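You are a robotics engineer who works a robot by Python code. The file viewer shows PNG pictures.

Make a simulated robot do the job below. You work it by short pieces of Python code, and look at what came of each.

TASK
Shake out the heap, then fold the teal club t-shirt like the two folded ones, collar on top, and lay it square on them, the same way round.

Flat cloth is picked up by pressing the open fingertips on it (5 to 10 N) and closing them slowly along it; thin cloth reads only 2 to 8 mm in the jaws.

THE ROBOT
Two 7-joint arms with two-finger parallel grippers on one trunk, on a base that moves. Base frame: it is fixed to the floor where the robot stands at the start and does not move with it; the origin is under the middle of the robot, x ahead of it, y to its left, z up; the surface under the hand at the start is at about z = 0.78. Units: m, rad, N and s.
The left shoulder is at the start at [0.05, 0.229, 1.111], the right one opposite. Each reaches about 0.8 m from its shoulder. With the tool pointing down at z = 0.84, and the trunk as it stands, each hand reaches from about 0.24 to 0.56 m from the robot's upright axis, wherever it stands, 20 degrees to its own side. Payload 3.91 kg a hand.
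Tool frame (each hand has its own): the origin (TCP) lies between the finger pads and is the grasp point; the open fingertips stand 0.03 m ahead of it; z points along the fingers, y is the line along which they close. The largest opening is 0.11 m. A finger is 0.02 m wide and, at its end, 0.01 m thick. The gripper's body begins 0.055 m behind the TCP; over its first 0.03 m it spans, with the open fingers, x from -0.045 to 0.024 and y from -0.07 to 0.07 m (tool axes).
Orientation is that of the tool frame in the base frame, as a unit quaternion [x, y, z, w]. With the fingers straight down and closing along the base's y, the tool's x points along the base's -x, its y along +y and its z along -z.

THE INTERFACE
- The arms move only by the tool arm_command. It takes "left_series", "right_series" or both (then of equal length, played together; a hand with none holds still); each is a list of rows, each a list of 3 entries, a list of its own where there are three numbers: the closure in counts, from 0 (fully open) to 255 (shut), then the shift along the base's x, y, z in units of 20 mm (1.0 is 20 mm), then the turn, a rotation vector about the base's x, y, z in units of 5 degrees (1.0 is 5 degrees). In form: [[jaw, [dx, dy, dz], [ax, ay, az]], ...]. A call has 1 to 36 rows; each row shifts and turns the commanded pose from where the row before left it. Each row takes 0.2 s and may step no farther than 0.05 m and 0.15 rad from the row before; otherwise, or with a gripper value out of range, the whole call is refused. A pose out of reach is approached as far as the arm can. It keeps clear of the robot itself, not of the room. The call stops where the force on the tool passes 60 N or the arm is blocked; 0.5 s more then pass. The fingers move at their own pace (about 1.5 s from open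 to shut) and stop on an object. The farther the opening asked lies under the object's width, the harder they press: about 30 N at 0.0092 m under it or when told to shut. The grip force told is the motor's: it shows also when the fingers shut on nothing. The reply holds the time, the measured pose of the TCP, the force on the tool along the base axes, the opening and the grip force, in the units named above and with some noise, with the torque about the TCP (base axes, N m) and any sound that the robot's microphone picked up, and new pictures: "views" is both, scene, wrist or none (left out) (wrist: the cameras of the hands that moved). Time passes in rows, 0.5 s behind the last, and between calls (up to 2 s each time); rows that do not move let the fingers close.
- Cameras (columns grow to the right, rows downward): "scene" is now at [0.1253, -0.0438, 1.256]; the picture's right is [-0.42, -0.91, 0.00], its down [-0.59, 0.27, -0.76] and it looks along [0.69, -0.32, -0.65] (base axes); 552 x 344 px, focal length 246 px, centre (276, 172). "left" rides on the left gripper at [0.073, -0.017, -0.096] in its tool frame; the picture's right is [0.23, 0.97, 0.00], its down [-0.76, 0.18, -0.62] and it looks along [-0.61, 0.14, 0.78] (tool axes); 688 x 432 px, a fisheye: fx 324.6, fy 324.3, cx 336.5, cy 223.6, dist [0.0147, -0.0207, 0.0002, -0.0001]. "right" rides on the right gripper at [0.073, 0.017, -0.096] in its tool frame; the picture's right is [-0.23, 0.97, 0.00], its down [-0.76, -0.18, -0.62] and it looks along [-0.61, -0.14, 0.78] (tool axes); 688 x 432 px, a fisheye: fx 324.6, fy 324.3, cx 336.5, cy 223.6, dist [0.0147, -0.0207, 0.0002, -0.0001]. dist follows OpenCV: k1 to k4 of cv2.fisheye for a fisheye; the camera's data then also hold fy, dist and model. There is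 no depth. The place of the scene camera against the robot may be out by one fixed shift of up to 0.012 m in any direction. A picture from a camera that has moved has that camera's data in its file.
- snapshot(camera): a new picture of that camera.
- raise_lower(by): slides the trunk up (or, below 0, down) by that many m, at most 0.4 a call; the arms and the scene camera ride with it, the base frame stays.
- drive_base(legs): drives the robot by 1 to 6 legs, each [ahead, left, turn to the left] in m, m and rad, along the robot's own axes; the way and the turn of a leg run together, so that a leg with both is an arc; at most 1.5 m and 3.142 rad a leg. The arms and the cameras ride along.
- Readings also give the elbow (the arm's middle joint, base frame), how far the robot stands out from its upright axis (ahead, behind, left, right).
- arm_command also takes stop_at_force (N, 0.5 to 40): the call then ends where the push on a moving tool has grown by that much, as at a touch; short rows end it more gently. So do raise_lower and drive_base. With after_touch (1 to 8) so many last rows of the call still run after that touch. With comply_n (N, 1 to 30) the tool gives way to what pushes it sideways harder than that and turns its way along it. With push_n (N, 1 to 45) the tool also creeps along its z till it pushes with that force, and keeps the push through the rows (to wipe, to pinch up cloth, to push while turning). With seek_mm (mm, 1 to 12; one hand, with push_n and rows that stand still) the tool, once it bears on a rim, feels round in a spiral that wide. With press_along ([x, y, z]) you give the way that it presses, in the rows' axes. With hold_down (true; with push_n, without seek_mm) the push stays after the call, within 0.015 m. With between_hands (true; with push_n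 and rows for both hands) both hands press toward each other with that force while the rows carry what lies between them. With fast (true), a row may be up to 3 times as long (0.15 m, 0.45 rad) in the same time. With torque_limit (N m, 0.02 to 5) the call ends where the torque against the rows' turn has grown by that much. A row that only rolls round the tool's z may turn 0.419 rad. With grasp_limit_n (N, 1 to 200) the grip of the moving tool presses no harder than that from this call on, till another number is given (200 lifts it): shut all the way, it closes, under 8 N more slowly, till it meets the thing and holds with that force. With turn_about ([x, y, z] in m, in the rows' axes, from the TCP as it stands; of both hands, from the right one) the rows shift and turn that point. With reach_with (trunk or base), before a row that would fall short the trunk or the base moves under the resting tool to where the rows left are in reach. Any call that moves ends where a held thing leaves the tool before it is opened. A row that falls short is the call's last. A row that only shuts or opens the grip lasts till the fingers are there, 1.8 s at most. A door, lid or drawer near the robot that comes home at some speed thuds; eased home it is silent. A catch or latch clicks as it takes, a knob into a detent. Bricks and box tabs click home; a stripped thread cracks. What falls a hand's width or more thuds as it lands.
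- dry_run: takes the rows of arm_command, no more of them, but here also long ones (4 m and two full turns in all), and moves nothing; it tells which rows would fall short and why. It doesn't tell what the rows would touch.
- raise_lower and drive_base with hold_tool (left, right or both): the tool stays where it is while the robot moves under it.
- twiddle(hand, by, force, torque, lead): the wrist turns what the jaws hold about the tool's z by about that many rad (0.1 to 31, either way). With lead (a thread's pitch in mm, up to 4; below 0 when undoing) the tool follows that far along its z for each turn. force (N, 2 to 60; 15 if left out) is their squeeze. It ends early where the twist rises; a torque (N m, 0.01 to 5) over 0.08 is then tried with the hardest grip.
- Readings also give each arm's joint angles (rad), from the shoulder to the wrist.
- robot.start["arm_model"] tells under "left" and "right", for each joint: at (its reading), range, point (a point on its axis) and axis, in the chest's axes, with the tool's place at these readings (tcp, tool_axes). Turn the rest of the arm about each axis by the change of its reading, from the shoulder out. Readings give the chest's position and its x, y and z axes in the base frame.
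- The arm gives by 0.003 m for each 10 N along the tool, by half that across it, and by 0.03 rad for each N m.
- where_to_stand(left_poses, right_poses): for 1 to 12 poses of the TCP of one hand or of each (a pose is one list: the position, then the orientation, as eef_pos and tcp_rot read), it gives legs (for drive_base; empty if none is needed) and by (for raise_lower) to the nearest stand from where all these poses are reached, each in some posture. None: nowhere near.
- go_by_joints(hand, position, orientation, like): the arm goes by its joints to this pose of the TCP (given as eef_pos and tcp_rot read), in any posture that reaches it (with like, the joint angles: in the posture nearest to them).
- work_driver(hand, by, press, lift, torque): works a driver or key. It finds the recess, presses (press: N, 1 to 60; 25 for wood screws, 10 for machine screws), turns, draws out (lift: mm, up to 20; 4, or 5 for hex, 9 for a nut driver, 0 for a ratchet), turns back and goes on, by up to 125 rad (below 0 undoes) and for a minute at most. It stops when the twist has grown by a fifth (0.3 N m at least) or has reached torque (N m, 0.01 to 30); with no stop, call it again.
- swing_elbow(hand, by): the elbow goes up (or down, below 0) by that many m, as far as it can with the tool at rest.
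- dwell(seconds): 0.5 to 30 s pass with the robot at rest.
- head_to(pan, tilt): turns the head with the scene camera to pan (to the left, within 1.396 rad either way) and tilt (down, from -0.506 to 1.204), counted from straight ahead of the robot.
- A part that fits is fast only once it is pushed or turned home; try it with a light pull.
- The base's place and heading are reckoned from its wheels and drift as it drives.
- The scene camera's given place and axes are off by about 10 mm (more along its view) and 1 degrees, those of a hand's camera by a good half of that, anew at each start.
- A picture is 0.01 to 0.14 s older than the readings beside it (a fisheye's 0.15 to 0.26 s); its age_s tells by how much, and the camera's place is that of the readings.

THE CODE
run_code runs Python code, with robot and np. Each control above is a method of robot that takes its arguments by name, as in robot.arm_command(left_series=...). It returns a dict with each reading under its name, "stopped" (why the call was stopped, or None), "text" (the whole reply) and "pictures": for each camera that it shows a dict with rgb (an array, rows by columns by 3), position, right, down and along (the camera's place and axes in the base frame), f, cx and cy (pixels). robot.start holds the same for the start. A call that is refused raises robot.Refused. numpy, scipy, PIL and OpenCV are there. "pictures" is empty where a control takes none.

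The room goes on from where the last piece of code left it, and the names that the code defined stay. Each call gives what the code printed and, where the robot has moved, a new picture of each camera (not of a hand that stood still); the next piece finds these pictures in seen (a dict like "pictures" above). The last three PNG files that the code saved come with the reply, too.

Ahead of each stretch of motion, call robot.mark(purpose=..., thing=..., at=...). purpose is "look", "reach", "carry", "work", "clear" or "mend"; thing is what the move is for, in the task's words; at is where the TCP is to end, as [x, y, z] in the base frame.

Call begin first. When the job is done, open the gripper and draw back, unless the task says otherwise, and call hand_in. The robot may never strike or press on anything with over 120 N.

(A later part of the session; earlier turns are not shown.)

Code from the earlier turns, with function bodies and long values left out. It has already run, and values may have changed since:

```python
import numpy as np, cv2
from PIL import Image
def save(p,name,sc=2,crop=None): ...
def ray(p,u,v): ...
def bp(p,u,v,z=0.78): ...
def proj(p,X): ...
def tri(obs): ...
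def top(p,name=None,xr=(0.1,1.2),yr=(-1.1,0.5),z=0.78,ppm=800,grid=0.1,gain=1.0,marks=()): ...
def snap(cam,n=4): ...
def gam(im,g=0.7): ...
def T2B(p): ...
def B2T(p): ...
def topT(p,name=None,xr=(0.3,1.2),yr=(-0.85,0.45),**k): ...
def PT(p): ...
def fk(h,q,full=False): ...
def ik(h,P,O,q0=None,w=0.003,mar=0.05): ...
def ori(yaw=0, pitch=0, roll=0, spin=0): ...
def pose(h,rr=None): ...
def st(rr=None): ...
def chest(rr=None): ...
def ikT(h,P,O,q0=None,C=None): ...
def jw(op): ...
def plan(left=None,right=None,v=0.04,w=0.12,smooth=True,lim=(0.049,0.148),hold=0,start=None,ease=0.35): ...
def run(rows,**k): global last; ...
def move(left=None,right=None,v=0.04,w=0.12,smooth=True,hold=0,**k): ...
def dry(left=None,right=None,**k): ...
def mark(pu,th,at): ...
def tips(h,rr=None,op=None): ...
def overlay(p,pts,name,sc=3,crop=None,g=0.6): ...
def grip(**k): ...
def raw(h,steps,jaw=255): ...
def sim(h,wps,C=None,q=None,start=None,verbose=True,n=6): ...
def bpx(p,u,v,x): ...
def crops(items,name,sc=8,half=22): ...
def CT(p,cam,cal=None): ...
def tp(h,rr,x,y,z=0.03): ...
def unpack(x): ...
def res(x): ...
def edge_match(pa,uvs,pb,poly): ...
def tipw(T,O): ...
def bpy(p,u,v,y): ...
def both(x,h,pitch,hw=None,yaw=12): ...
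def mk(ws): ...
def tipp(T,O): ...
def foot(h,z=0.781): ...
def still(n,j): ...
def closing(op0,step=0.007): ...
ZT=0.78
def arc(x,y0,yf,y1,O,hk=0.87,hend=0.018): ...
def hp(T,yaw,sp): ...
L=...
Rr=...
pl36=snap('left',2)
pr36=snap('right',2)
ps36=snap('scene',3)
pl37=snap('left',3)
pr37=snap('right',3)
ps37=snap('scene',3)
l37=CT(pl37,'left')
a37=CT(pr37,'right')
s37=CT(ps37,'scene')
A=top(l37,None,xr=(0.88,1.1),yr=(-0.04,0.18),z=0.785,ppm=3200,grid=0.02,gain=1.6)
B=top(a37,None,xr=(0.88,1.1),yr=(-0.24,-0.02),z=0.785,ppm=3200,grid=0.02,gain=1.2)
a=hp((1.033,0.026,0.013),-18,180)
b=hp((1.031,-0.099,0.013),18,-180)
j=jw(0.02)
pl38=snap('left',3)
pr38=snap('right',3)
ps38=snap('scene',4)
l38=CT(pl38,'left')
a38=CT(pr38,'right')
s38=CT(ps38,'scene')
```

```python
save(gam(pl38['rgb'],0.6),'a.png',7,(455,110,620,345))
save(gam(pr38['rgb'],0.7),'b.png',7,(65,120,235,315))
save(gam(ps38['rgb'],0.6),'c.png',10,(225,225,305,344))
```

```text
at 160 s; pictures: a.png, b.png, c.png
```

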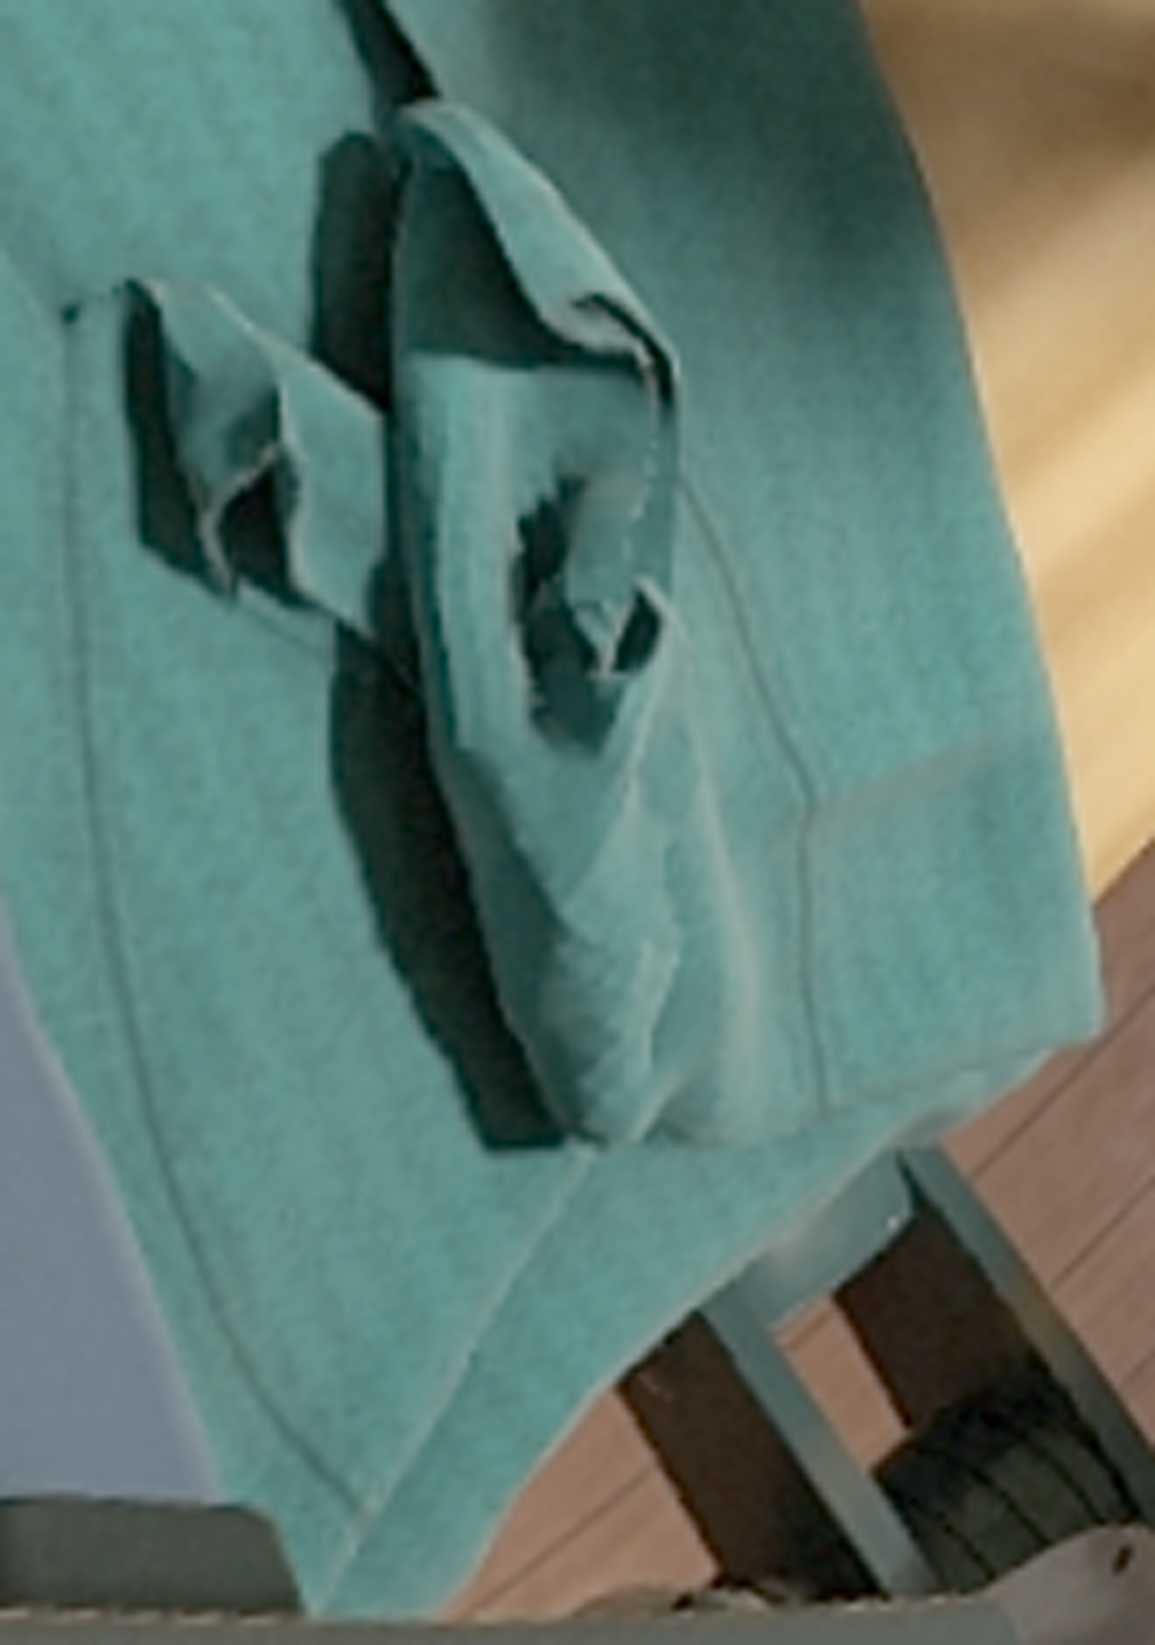

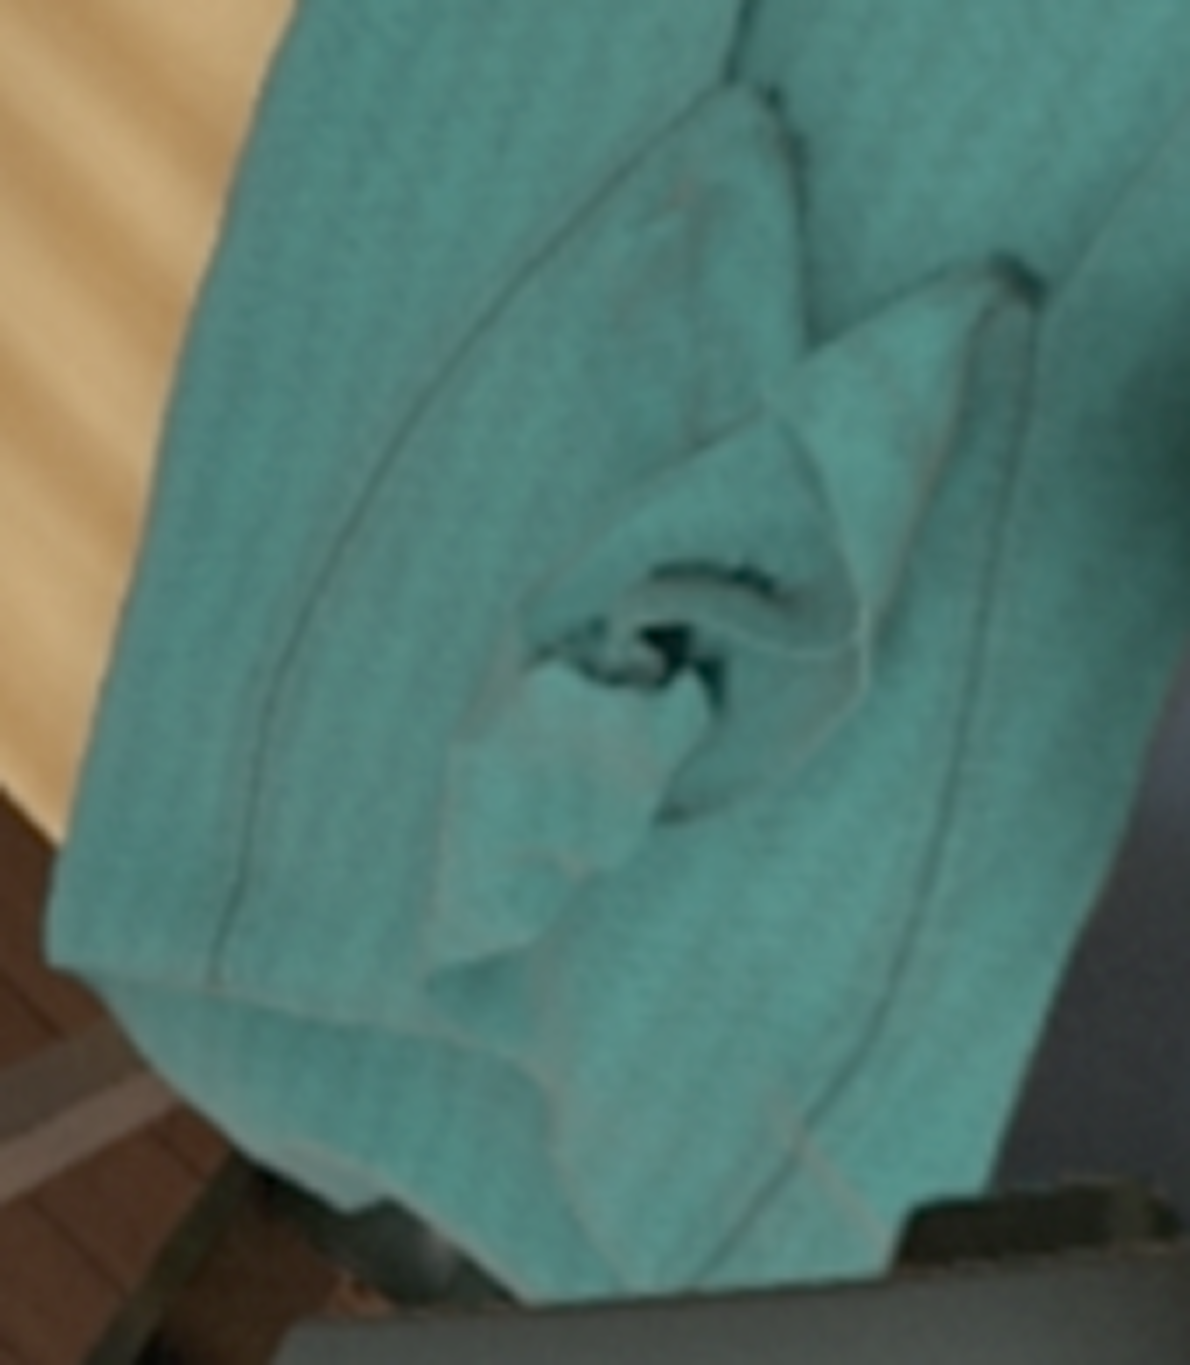

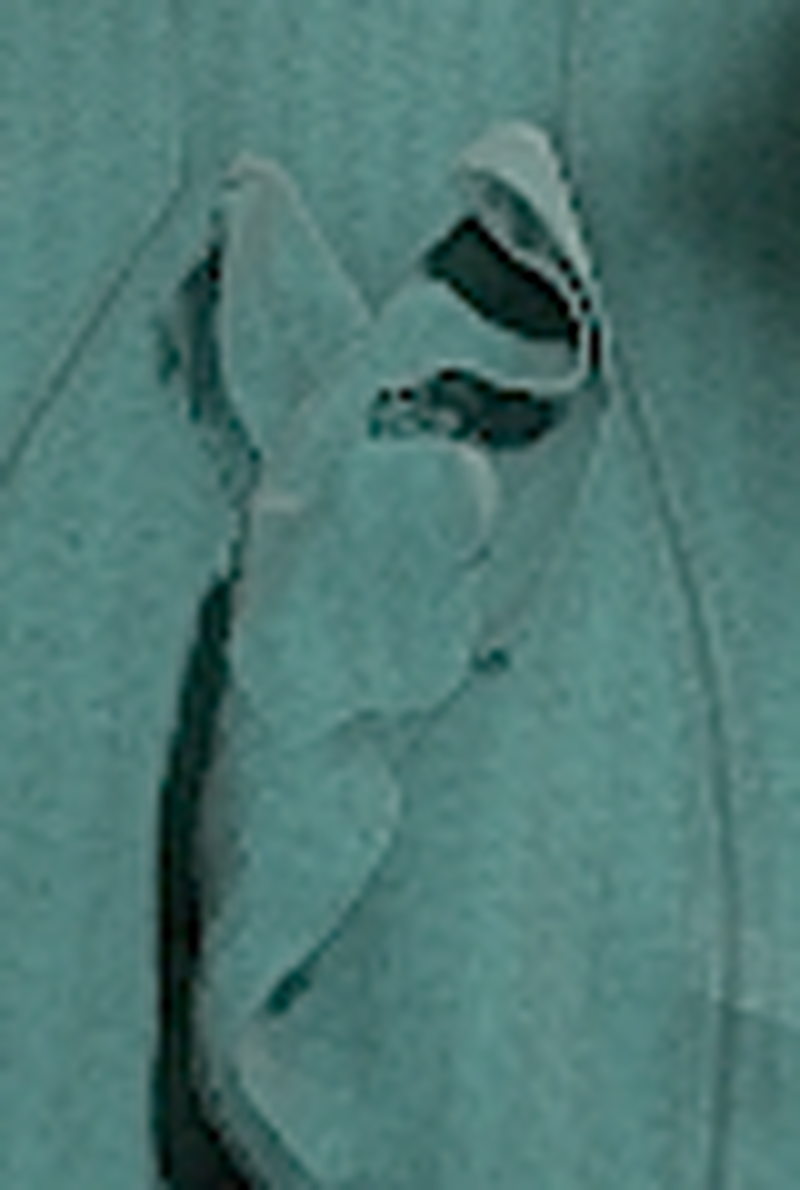

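```python
def T3(*o):
    X,e=tri(list(o)); return X.round(4),np.round(e,4)
print('cuff low corner',T3((l38,550,162),(a38,188.6,211.4),(s38,284.5,259)))
print('cuff top corner',T3((l38,548,194),(a38,165,218.6),(s38,273.5,271)))
print('left armpit',T3((l38,464.7,155),(a38,170,132),(s38,243,243.5)))
print('loop far',T3((l38,514,125),(a38,205,160),(s38,277,238)))
print('left loop',T3((l38,474,150.5),(s38,249.5,240.5)))
print('left cuff',T3((l38,494,174),(s38,247.5,259)))
print('seam L',T3((l38,508,328),(a38,96,261)))
for z in(0.785,0.79): print(z,'cornerL',bp(a38,72,257,z).round(3),'cornerR',bp(l38,612,258,z).round(3))
A=top(l38,None,xr=(0.35,0.72),yr=(-0.2,0.14),z=0.79,ppm=2200,grid=0.05,gain=1.6); B=top(a38,None,xr=(0.35,0.72),yr=(-0.2,0.14),z=0.79,ppm=2200,grid=0.05,gain=1.3)
Image.fromarray(np.hstack([A,B])).save('a.png')
top(s38,'b.png',xr=(0.45,1.15),yr=(-0.3,0.25),z=0.785,ppm=1500,grid=0.05,gain=1.5)
```

```text
cuff low corner (array([ 0.6042, -0.0754,  0.8144]), array([0.002 , 0.0024, 0.0013]))
cuff top corner (array([ 0.5803, -0.0557,  0.8182]), array([0.0007, 0.0006, 0.0006]))
left armpit (array([0.6531, 0.0019, 0.7862]), array([0.0025, 0.0032, 0.0029]))
loop far (array([ 0.6549, -0.061 ,  0.8004]), array([0.0023, 0.0029, 0.0012]))
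left loop (array([ 0.6561, -0.0078,  0.7924]), array([0.0003, 0.0003]))
left cuff (array([ 0.6209, -0.012 ,  0.7922]), array([0.0053, 0.0053]))
seam L (array([0.4335, 0.0391, 0.7901]), array([0.0004, 0.0004]))
0.785 cornerL [0.395 0.095 0.785] cornerR [ 0.389 -0.169  0.785]
0.79 cornerL [0.4  0.09 0.79] cornerR [ 0.395 -0.164  0.79 ]
at 160 s; pictures: a.png, b.png
```

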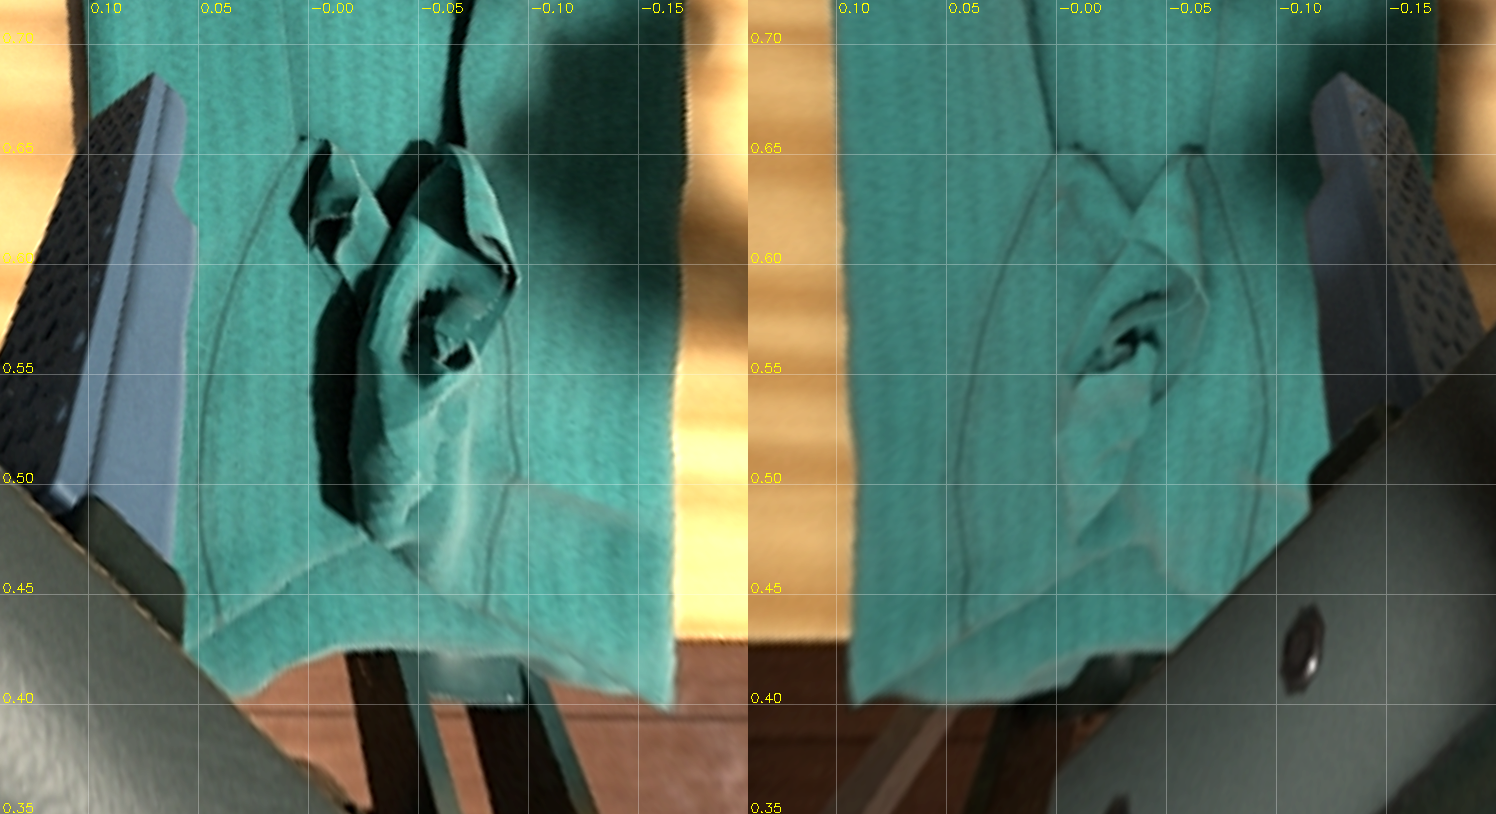

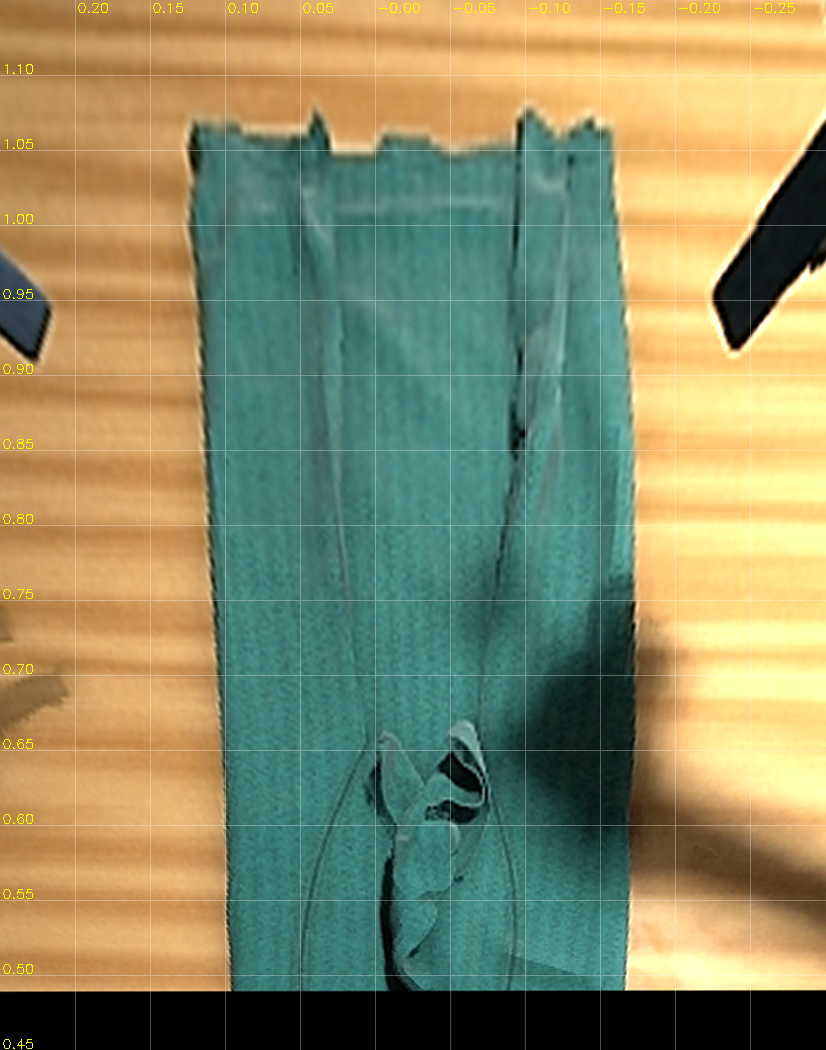

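```python
Oc=ori(spin=90); j=jw(0.05)
L=[([0.63,0.0,0.94],ori(pitch=8,spin=105),j),(tipp([0.592,-0.062,0.845],Oc),Oc,j)]
OhR2=ori(yaw=5,pitch=40,spin=-180)
Rr=[([0.78,-0.22,0.98],ori(yaw=20,pitch=32,spin=-180),jw(0.045)),([0.86,-0.22,0.95],OhR2,jw(0.045))]
sim('left',[w[:2] for w in L]); dry(left=L,right=Rr)
mark('mend','the rolled cuff',[0.592,-0.062,0.83])
move(left=L,right=Rr); st()
pl39=snap('left',3); l39=CT(pl39,'left')
overlay(l39,np.r_[foot('left',0.80),[[0.6042,-0.0754,0.8144],[0.5803,-0.0557,0.8182]]],'a.png',3,(140,0,540,330))
```

```text
left [0.63 0.   0.94] [ 1.87  0.45 -1.63  2.   -1.43  1.52  0.23] err 0.0 0.0
left [ 0.59 -0.06  0.88] [ 1.73  0.24 -1.68  1.92 -1.45  1.45  0.09] err 0.0 0.0
8 rows
every row is in reach
t 162.2 stopped None chest [ 0.247 -0.048  1.052]
left [ 0.5916 -0.0624  0.8751] z [-0.  0. -1.] y [-1.  0.  0.] F [0.6 0.3 0. ] open 0.0504 grip 0.1 q [ 1.72  0.24 -1.68  1.92 -1.45  1.46  0.09] elb [0.6  0.24 1.1 ]
right [ 0.86   -0.2197  0.9499] z [ 0.64  0.05 -0.77] y [ 0.09 -1.    0.  ] F [-0.4  0.1  0.1] open 0.0447 grip 0.2 q [ 1.58  0.7  -1.46  1.64 -2.09  1.25  0.92] elb [ 0.55 -0.46  1.06]
at 162 s; pictures: scene, right, left, a.png
```

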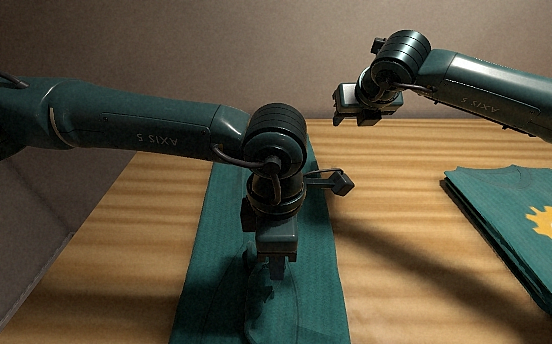

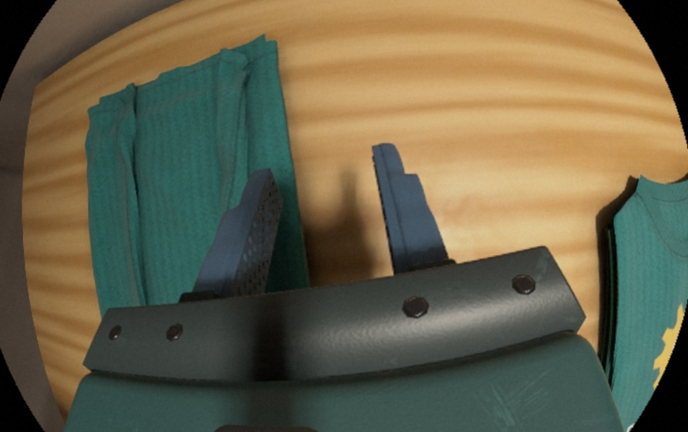

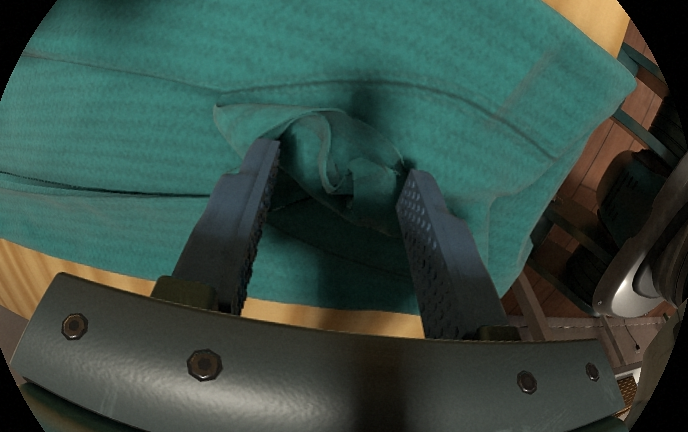

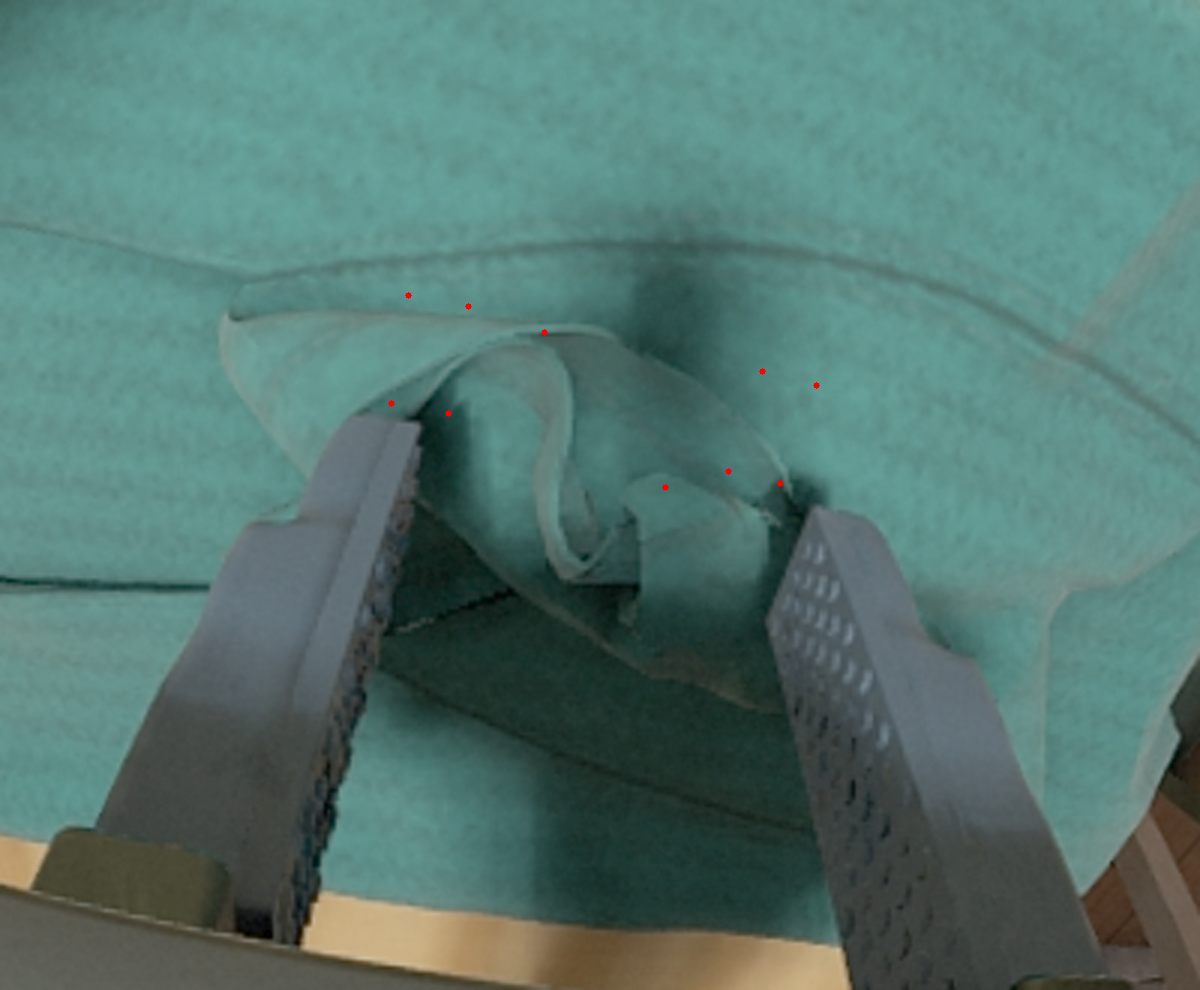

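```python
move(left=[(tipp([0.592,-0.057,0.799],Oc),Oc,j)],v=0.02); st()
grip(left=255); st()
move(left=[(tipp([0.595,-0.052,0.825],Oc),Oc),(tipp([0.603,-0.02,0.84],Oc),Oc),(tipp([0.61,0.008,0.82],Oc),Oc)],v=0.02); st()
pl40=snap('left',3); l40=CT(pl40,'left'); ps40=snap('scene',3); s40=CT(ps40,'scene')
save(gam(pl40['rgb'],0.6),'a.png',2); save(gam(ps40['rgb'],0.6),'b.png',5,(150,180,370,344))
```

```text
t 163.3 stopped None chest [ 0.247 -0.048  1.051]
left [ 0.5929 -0.0573  0.8294] z [-0. -0. -1.] y [-1. -0.  0.] F [ 0.  -0.1  0.9] open 0.0504 grip 0.1 q [ 1.67  0.25 -1.77  1.92 -1.54  1.38  0.09] elb [0.6  0.24 1.08]
right [ 0.8599 -0.22    0.9503] z [ 0.64  0.05 -0.77] y [ 0.09 -1.    0.  ] F [-0.1  0.1 -0.1] open 0.0447 grip 0.0 q [ 1.59  0.7  -1.45  1.64 -2.09  1.25  0.92] elb [ 0.55 -0.46  1.06]
t 168.4 stopped None chest [ 0.247 -0.048  1.051]
left [ 0.5924 -0.0573  0.8294] z [ 0.  0. -1.] y [-1. -0. -0.] F [0.  0.2 0. ] open 0.0044 grip 7.2 q [ 1.67  0.24 -1.77  1.93 -1.54  1.38  0.1 ] elb [0.6  0.24 1.08]
right [ 0.86   -0.2199  0.9501] z [ 0.64  0.05 -0.77] y [ 0.09 -1.    0.  ] F [-0.   0.1  0. ] open 0.0447 grip 0.1 q [ 1.59  0.7  -1.45  1.64 -2.09  1.25  0.92] elb [ 0.55 -0.46  1.06]
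t 169.9 stopped None chest [ 0.247 -0.048  1.051]
left [0.6096 0.0077 0.8499] z [ 0. -0. -1.] y [-1. -0. -0.] F [-0.4 -0.1  0.1] open 0.0042 grip 7.2 q [ 1.7   0.47 -1.75  2.02 -1.52  1.41 -0.03] elb [0.58 0.3  1.09]
right [ 0.8599 -0.22    0.9501] z [ 0.64  0.05 -0.77] y [ 0.09 -1.    0.  ] F [-0.1 -0.   0.1] open 0.0447 grip 0.1 q [ 1.59  0.7  -1.45  1.64 -2.09  1.25  0.92] elb [ 0.55 -0.46  1.06]
at 170 s; pictures: scene, left, a.png, b.png
```

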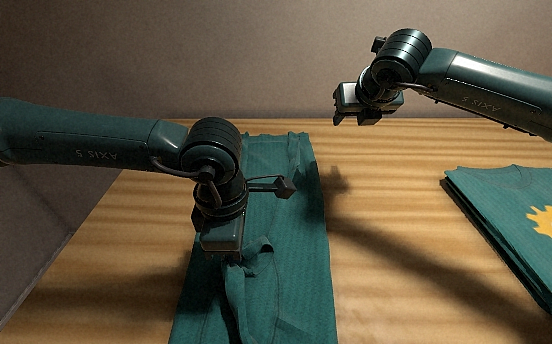

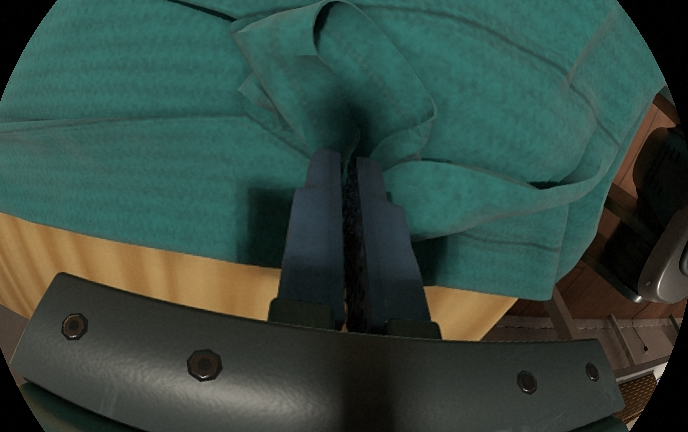

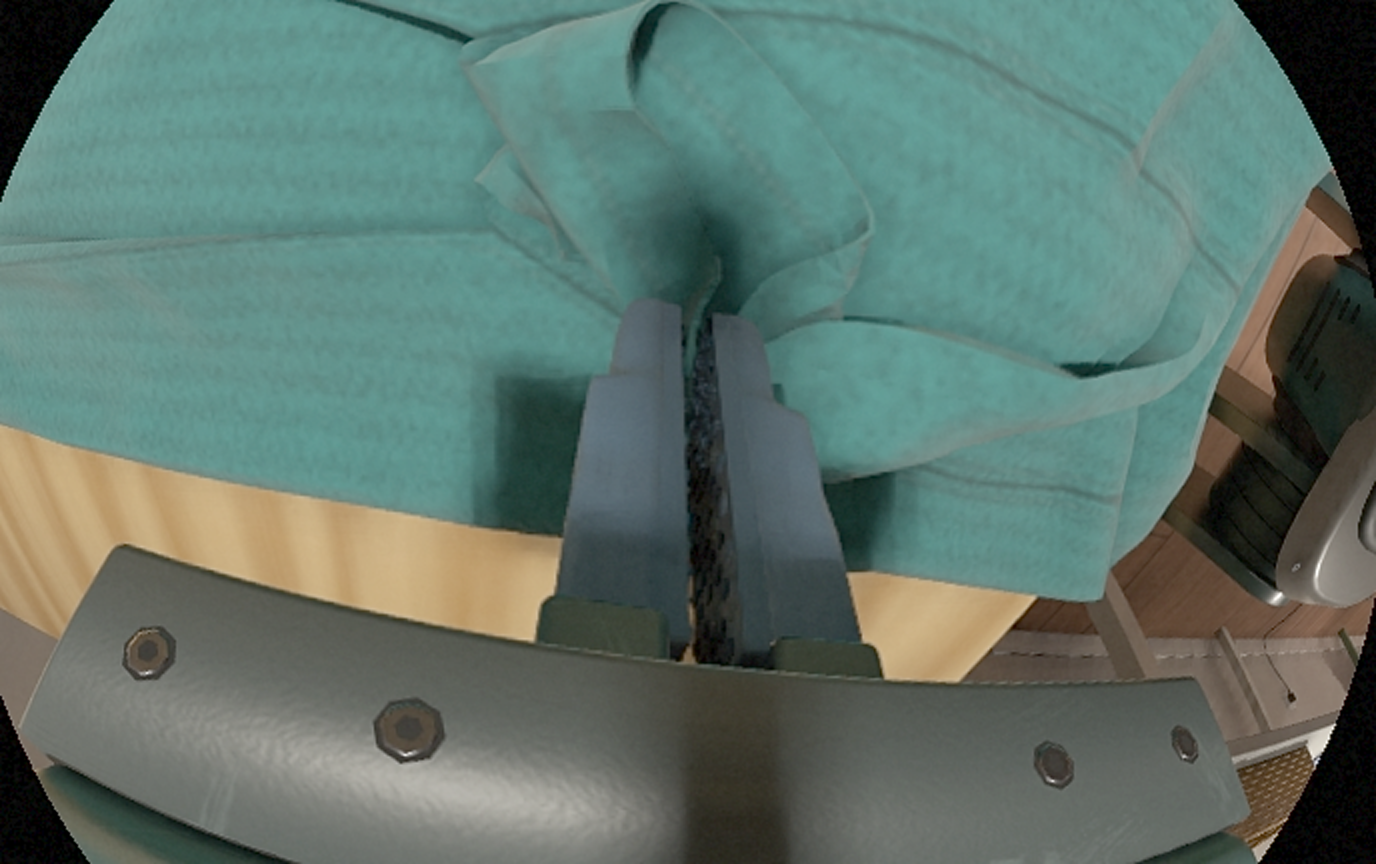

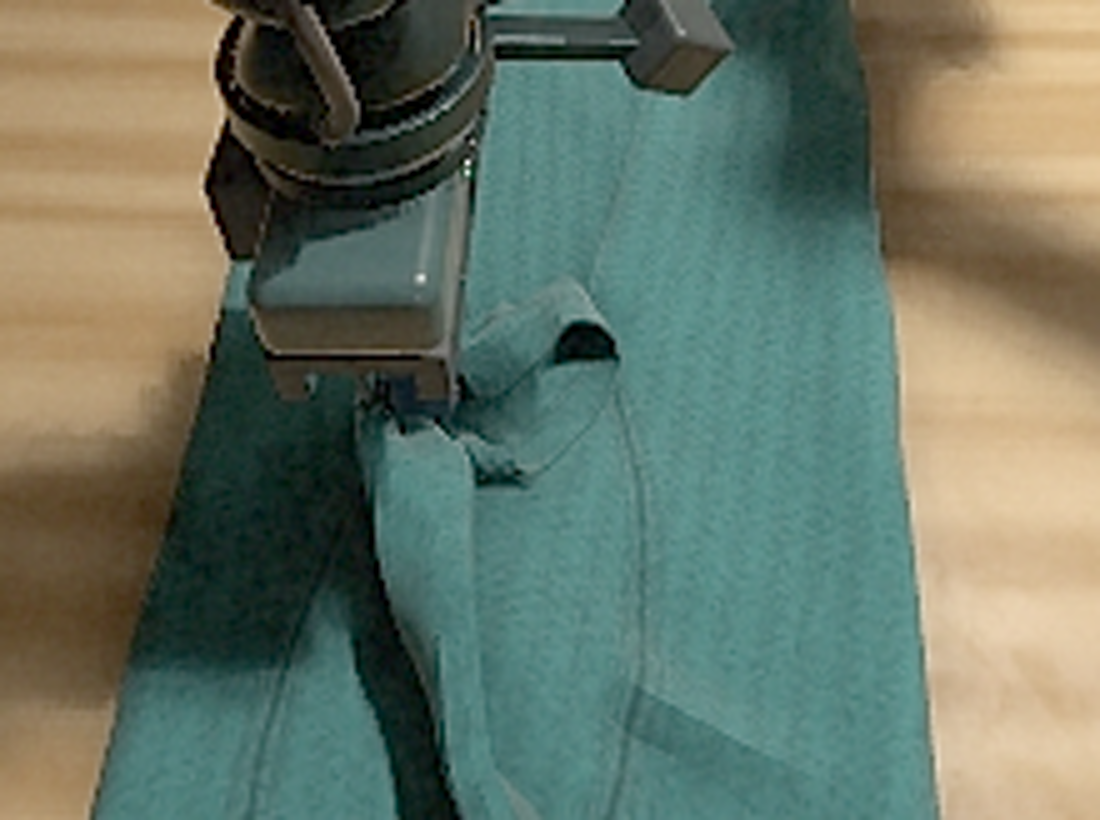

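```python
move(left=[(tipp([0.615,0.04,0.80],Oc),Oc)],v=0.015,grasp_limit_n=200); st()
pl41=snap('left',2); ps41=snap('scene',2)
move(left=[(tipp([0.615,0.042,0.797],Oc),Oc,jw(0.09))],hold=4)
move(left=[(tipp([0.618,0.055,0.83],Oc),Oc,jw(0.09)),([0.66,0.09,0.95],ori(pitch=10,spin=110),jw(0.045))]); st()
pl42=snap('left',3); l42=CT(pl42,'left'); ps42=snap('scene',4); s42=CT(ps42,'scene')
save(gam(pl41['rgb'],0.6),'a.png',2); save(gam(ps42['rgb'],0.6),'b.png',5,(150,180,370,344)); save(gam(pl42['rgb'],0.6),'c.png',2)
```

```text
t 171.1 stopped None chest [ 0.247 -0.048  1.051]
left [0.6154 0.04   0.8296] z [ 0.    0.01 -1.  ] y [-1.    0.01 -0.  ] F [ 0.1 -0.5  0. ] open 0.0042 grip 7.6 q [ 1.67  0.56 -1.79  2.05 -1.57  1.4  -0.1 ] elb [0.57 0.33 1.07]
right [ 0.86   -0.2199  0.9501] z [ 0.64  0.05 -0.77] y [ 0.09 -1.    0.  ] F [-0.   0.1  0.1] open 0.0447 grip 0.1 q [ 1.59  0.7  -1.45  1.64 -2.09  1.25  0.92] elb [ 0.55 -0.46  1.06]
t 174.3 stopped None chest [ 0.247 -0.048  1.052]
left [0.6601 0.0899 0.9506] z [ 0.17 -0.   -0.99] y [-0.93 -0.34 -0.16] F [-0.1  0.2 -0.3] open 0.0447 grip 0.0 q [ 1.91  0.73 -1.66  2.04 -1.45  1.53  0.08] elb [0.53 0.37 1.13]
right [ 0.86   -0.22    0.9501] z [ 0.64  0.05 -0.77] y [ 0.09 -1.    0.  ] F [-0.   0.1 -0.5] open 0.0447 grip 0.0 q [ 1.59  0.7  -1.45  1.64 -2.09  1.25  0.92] elb [ 0.55 -0.46  1.06]
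at 175 s; pictures: scene, left, a.png, b.png, c.png
```

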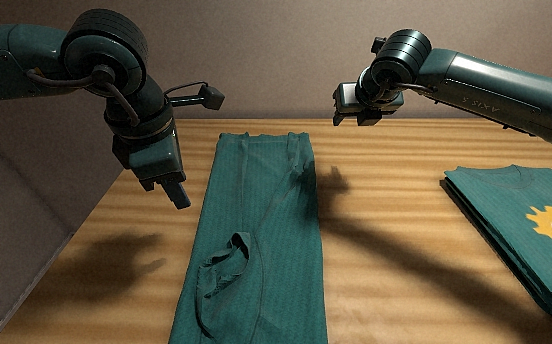

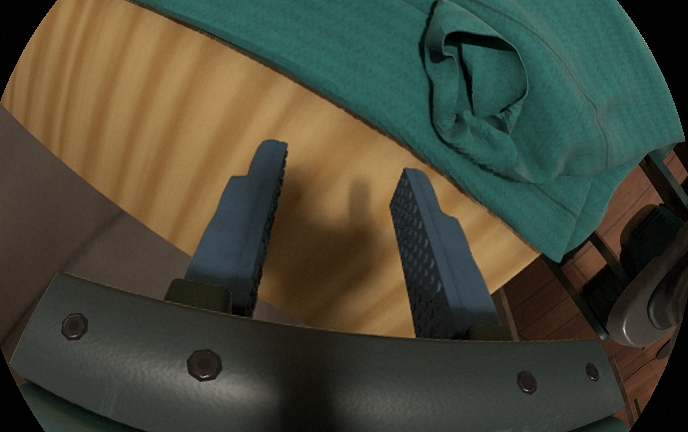

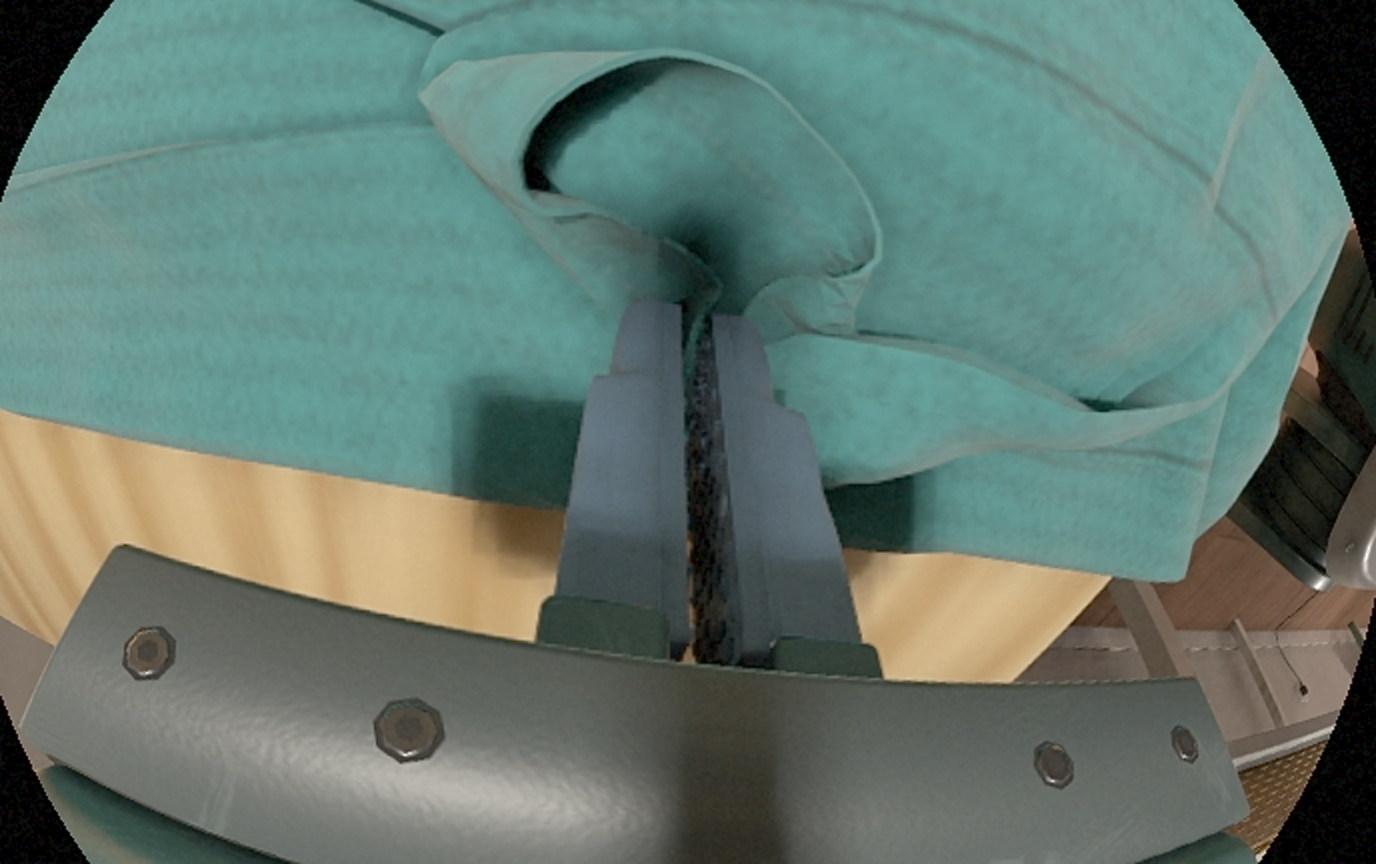

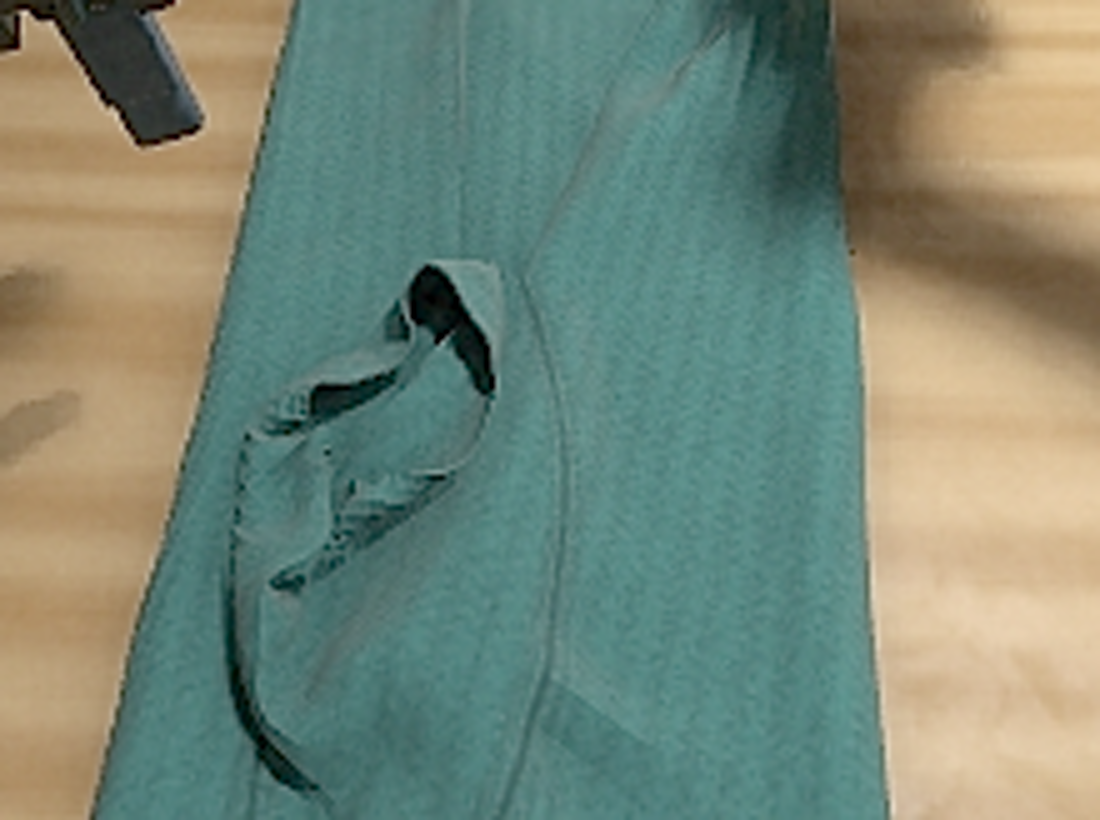

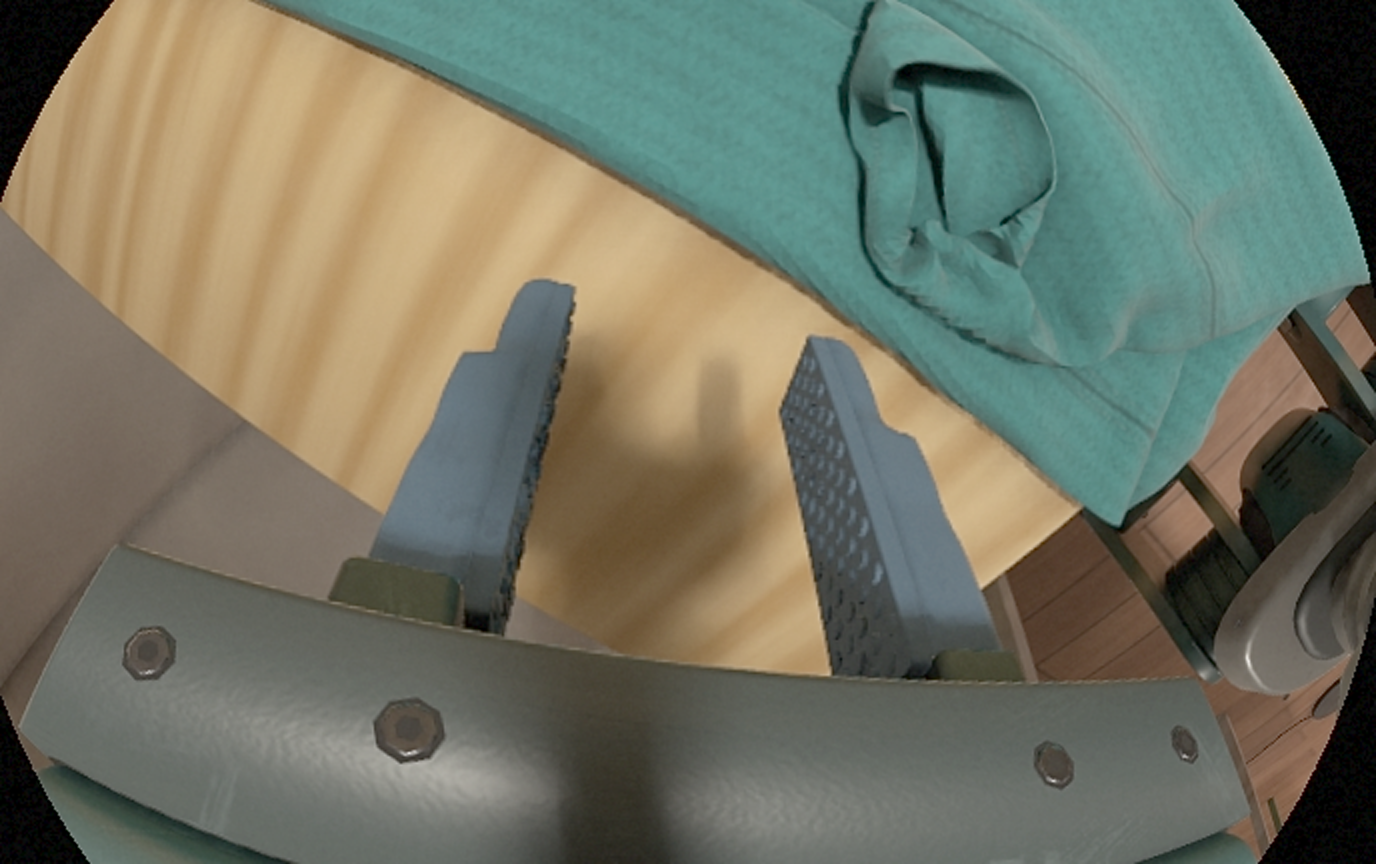

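```python
A=top(s38,None,xr=(0.48,1.12),yr=(-0.22,0.17),z=0.785,ppm=1700,grid=0.05,gain=1.5); B=top(s42,None,xr=(0.48,1.12),yr=(-0.22,0.17),z=0.785,ppm=1700,grid=0.05,gain=1.5)
Image.fromarray(np.hstack([A,B])).save('a.png')
top(l42,'b.png',xr=(0.35,0.72),yr=(-0.2,0.14),z=0.79,ppm=2600,grid=0.05,gain=1.6)
print('rim',T3((l42,527,82),(s42,248,259.5)),T3((l42,450,35),(s42,234,233.5)),T3((l42,510,132),(s42,207,297)),T3((l42,455,116),(s42,199.5,267)))
```

```text
rim (array([ 0.5954, -0.0064,  0.8248]), array([0.0072, 0.0072])) (array([0.651 , 0.0151, 0.824 ]), array([0.0024, 0.0024])) (array([0.5557, 0.043 , 0.7871]), array([0.0099, 0.0099])) (array([0.6026, 0.0641, 0.7957]), array([0.0105, 0.0105]))
at 175 s; pictures: a.png, b.png
```

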